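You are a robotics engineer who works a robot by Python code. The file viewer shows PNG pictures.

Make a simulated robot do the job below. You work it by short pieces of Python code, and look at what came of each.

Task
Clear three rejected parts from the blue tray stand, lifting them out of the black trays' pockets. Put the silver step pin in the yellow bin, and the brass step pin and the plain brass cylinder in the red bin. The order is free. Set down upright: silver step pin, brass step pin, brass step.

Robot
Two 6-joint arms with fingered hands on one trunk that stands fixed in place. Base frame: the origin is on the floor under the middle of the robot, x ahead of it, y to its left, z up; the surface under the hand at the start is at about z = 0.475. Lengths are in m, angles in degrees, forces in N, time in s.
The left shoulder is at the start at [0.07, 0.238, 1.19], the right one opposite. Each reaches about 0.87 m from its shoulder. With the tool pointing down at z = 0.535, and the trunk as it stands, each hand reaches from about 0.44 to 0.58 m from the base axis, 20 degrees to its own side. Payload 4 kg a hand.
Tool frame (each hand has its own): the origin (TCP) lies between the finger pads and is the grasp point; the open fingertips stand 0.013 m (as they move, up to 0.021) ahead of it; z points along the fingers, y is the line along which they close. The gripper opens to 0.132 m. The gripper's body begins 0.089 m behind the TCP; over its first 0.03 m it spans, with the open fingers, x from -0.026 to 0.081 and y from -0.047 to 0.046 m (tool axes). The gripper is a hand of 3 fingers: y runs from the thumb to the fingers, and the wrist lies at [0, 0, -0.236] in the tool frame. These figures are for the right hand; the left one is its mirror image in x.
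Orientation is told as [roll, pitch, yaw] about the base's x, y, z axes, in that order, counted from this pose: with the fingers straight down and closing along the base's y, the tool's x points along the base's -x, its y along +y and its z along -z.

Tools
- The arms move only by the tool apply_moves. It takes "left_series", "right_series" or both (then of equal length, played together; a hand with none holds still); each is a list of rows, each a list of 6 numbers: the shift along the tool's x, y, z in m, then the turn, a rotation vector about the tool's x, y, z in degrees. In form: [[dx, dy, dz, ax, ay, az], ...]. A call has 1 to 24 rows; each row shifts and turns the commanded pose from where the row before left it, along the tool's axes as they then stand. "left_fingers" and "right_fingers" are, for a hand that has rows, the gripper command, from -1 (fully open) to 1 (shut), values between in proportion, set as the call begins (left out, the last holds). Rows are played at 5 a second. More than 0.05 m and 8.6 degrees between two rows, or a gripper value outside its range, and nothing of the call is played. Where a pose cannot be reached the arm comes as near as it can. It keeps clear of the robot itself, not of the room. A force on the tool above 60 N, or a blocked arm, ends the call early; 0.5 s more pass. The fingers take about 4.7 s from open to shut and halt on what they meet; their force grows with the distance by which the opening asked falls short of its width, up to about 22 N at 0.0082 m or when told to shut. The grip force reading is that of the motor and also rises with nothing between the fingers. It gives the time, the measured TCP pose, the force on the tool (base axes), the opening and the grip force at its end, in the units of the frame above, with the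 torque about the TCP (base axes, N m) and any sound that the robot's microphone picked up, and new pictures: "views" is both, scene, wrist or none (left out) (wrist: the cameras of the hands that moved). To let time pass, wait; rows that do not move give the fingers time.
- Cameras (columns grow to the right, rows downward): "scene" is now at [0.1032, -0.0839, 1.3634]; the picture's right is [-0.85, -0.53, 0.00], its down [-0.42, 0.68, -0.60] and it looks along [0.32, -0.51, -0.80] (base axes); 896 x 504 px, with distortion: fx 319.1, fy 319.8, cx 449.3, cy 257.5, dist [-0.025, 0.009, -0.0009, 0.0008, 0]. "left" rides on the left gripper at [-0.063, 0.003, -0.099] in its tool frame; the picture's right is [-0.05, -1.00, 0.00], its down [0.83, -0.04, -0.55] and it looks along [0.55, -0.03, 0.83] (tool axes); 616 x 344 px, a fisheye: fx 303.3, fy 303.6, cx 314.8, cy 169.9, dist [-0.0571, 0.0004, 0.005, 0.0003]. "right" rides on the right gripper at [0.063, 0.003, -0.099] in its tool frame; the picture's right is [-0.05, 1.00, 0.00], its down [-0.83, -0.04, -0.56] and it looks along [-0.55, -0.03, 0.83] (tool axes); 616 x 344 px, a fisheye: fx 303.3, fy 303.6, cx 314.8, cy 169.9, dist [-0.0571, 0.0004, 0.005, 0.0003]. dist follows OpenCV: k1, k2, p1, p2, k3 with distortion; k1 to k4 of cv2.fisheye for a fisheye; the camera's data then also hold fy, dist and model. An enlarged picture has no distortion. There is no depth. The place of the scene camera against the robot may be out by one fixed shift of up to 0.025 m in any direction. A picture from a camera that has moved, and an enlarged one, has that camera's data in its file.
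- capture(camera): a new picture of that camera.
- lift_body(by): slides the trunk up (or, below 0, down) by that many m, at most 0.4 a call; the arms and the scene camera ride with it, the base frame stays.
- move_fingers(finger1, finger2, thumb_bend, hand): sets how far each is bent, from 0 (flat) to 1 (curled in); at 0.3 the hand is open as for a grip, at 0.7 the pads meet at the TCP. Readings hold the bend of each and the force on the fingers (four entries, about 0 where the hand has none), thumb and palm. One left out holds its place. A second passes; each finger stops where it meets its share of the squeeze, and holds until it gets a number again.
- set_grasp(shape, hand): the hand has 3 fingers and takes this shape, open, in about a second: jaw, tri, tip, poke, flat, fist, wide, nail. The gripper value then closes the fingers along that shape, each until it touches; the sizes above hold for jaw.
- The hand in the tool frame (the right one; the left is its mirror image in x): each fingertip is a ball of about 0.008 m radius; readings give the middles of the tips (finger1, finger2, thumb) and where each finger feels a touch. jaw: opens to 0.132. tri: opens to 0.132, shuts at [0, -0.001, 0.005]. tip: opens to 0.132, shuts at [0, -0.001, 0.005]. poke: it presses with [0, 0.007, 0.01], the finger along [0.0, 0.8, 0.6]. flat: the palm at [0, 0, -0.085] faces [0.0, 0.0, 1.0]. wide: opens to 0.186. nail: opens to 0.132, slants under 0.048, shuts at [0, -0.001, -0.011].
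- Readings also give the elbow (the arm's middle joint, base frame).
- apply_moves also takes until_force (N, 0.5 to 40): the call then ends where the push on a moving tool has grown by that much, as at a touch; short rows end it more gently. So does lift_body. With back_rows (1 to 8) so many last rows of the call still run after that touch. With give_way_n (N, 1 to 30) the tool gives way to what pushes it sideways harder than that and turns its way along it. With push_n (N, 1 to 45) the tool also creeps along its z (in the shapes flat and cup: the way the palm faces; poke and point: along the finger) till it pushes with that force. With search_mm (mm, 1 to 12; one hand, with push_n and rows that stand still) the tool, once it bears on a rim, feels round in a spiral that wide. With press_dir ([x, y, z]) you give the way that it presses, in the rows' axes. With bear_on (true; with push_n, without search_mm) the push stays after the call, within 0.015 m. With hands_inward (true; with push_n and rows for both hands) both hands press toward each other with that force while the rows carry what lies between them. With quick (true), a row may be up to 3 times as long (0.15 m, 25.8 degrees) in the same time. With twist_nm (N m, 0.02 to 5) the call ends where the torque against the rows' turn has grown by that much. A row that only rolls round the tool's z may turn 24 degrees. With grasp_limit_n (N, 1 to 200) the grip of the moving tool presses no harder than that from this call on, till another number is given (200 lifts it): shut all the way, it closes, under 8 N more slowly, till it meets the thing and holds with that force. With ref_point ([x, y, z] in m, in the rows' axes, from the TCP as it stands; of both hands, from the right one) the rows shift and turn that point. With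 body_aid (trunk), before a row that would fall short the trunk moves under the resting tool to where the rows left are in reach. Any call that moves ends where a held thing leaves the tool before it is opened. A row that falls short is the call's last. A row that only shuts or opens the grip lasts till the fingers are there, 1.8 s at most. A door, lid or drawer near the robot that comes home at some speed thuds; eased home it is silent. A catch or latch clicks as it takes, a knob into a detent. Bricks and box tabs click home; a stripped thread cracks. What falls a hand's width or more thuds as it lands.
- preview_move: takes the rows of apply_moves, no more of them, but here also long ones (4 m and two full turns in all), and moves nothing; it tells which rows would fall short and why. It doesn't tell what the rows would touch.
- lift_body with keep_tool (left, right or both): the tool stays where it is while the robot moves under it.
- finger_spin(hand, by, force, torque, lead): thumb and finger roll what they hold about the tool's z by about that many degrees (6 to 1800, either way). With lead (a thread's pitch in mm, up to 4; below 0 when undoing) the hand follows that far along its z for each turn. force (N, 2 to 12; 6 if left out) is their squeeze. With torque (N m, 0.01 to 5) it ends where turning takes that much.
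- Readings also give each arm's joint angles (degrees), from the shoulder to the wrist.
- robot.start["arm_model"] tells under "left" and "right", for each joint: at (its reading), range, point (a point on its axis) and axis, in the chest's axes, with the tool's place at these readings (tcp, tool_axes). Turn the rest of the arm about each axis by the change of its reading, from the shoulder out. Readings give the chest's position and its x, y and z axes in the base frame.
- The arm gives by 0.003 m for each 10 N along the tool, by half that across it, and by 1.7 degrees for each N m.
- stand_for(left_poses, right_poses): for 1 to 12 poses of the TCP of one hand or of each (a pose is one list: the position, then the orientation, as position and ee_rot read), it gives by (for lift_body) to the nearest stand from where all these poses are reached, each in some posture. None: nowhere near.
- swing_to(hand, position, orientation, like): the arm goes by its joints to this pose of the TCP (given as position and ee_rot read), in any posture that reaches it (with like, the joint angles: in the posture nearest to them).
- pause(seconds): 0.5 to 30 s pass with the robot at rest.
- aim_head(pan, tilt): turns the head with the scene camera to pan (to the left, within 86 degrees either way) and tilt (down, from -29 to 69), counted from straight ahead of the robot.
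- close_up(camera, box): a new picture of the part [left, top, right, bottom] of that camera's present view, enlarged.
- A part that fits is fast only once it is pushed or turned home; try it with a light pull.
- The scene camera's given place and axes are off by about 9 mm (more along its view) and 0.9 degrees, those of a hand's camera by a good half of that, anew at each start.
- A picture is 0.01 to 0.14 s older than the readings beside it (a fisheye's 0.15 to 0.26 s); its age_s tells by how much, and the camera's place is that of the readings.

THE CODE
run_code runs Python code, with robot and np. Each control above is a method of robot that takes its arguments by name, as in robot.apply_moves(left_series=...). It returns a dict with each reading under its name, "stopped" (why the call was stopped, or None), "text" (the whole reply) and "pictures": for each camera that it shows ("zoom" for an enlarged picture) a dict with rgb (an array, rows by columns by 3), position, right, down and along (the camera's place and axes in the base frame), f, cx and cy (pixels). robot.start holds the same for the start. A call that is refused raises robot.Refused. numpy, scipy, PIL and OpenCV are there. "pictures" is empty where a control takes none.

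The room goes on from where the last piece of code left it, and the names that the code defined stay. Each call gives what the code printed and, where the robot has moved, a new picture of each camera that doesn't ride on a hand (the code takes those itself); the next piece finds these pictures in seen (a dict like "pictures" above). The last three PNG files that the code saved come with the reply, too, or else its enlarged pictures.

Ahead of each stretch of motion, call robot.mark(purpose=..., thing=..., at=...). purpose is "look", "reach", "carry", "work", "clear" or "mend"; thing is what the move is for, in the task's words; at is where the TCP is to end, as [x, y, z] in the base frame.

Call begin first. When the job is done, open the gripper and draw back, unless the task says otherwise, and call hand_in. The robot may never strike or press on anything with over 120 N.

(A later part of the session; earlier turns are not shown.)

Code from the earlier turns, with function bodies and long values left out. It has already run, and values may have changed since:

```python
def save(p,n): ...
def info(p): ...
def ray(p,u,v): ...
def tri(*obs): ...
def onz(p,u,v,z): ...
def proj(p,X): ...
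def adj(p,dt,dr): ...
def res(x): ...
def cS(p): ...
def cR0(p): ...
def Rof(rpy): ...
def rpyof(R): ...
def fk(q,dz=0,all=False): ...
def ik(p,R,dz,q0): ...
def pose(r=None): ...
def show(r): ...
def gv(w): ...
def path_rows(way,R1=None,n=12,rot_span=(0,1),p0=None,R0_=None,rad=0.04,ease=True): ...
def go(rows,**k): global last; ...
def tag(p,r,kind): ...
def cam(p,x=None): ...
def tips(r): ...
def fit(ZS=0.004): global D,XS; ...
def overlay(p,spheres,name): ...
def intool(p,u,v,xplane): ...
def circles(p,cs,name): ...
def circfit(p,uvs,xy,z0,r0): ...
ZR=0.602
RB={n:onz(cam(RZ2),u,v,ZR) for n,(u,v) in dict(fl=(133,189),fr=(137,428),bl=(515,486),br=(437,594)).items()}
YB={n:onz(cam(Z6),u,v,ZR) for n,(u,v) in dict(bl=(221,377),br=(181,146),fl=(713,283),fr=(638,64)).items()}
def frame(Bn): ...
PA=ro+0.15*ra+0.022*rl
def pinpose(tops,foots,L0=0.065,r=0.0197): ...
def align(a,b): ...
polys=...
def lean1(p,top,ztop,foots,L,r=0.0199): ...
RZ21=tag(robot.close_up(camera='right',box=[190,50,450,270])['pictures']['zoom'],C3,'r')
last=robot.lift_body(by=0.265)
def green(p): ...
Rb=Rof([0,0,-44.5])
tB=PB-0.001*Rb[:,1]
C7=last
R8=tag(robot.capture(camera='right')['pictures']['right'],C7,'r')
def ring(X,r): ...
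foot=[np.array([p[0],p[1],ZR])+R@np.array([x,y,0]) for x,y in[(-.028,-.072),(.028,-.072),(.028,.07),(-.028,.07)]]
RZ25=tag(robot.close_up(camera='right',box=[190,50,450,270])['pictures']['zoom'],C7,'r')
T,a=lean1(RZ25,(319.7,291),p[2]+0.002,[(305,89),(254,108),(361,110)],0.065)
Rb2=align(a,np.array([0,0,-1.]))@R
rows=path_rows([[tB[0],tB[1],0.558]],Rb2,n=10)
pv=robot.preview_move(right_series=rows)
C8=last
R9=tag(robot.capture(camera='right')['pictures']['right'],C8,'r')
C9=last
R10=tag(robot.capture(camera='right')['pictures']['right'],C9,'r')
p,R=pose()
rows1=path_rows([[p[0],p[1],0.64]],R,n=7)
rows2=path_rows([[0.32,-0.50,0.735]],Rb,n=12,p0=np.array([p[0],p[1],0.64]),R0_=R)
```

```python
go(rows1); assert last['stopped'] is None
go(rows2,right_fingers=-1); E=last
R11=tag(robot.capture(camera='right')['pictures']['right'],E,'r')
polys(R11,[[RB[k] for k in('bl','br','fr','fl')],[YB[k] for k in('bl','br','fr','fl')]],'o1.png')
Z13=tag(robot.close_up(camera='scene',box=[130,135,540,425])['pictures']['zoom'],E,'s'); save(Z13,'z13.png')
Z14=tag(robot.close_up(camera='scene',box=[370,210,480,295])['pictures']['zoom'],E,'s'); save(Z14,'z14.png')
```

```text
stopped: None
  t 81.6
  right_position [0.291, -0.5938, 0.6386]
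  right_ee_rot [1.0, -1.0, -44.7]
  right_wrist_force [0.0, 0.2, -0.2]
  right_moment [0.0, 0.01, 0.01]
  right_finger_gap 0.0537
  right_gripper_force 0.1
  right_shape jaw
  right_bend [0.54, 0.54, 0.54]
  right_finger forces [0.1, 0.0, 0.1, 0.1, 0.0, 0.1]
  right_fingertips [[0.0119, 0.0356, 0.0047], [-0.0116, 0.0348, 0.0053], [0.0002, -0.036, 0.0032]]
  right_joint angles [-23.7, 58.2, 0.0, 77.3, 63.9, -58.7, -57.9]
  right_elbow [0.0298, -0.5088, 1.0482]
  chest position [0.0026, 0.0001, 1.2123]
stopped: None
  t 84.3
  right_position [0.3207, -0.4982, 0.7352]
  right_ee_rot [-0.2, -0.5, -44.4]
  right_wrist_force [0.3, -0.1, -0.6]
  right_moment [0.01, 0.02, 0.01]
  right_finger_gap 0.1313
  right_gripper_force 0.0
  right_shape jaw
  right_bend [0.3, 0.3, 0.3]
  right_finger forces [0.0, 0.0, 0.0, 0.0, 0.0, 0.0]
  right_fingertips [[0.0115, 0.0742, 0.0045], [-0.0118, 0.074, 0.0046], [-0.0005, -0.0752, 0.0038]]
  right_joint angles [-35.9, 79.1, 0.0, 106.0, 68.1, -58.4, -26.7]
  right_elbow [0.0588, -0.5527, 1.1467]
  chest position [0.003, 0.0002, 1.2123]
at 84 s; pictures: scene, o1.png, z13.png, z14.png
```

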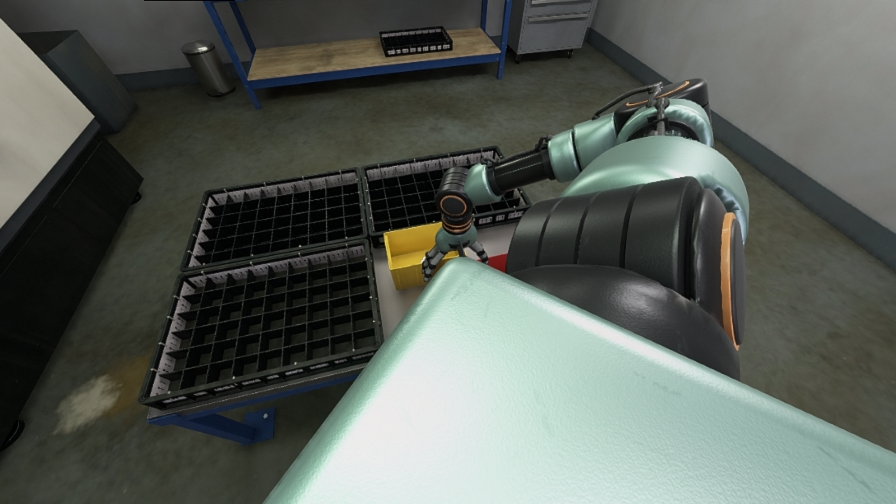

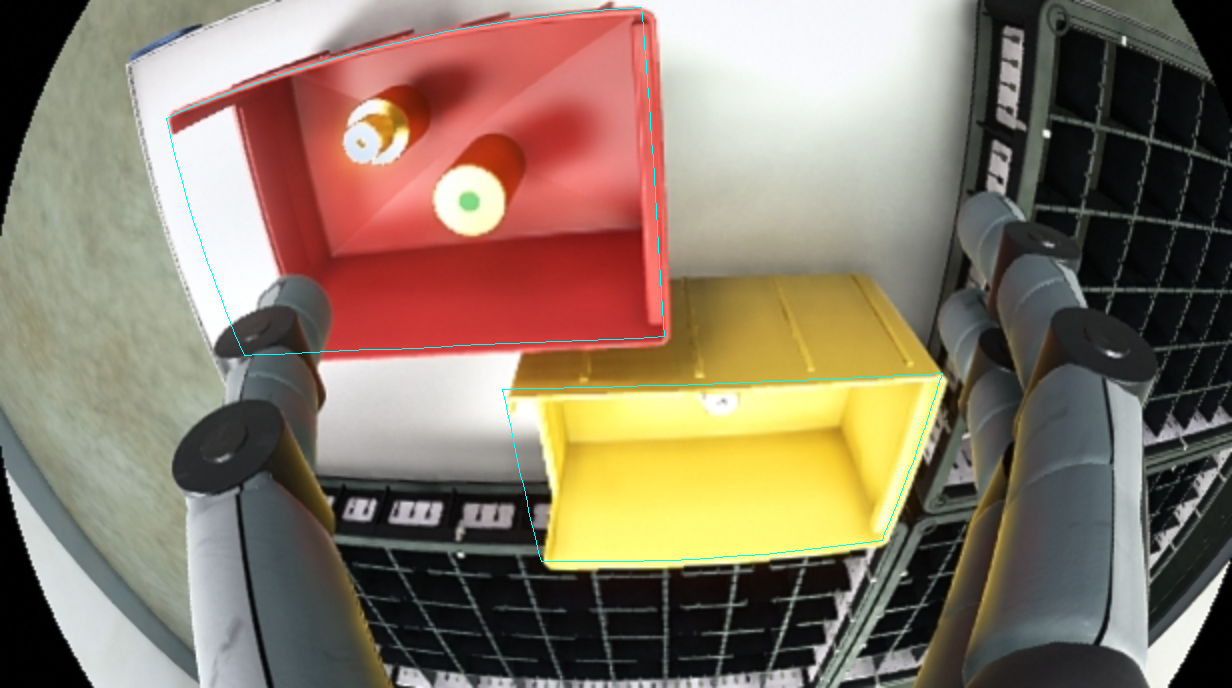

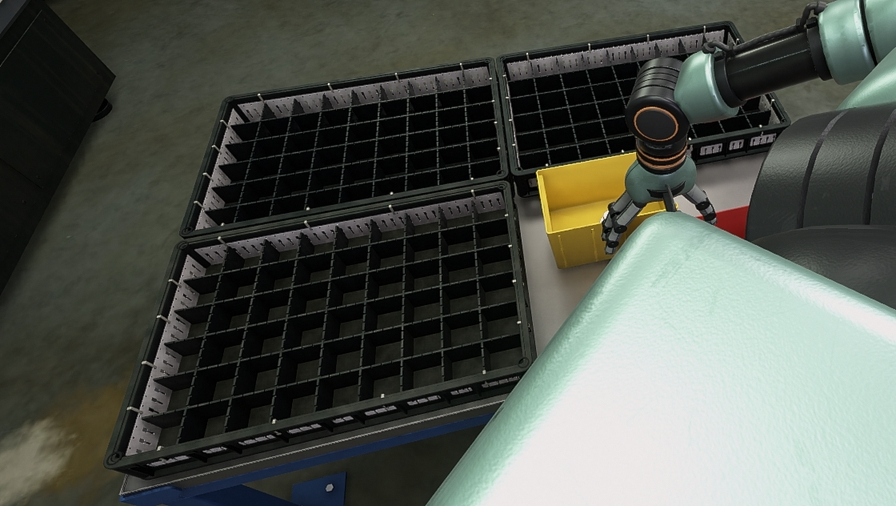

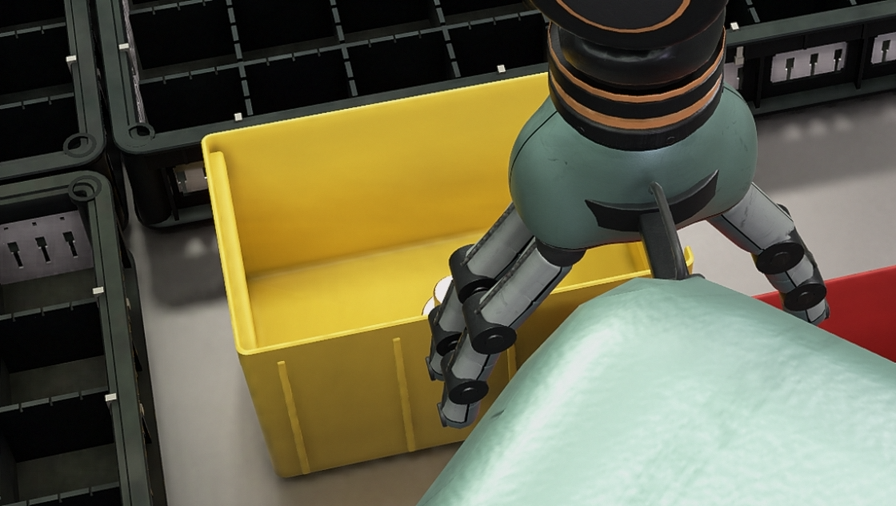

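Request:
hand_in()

```text
Handed in.
```

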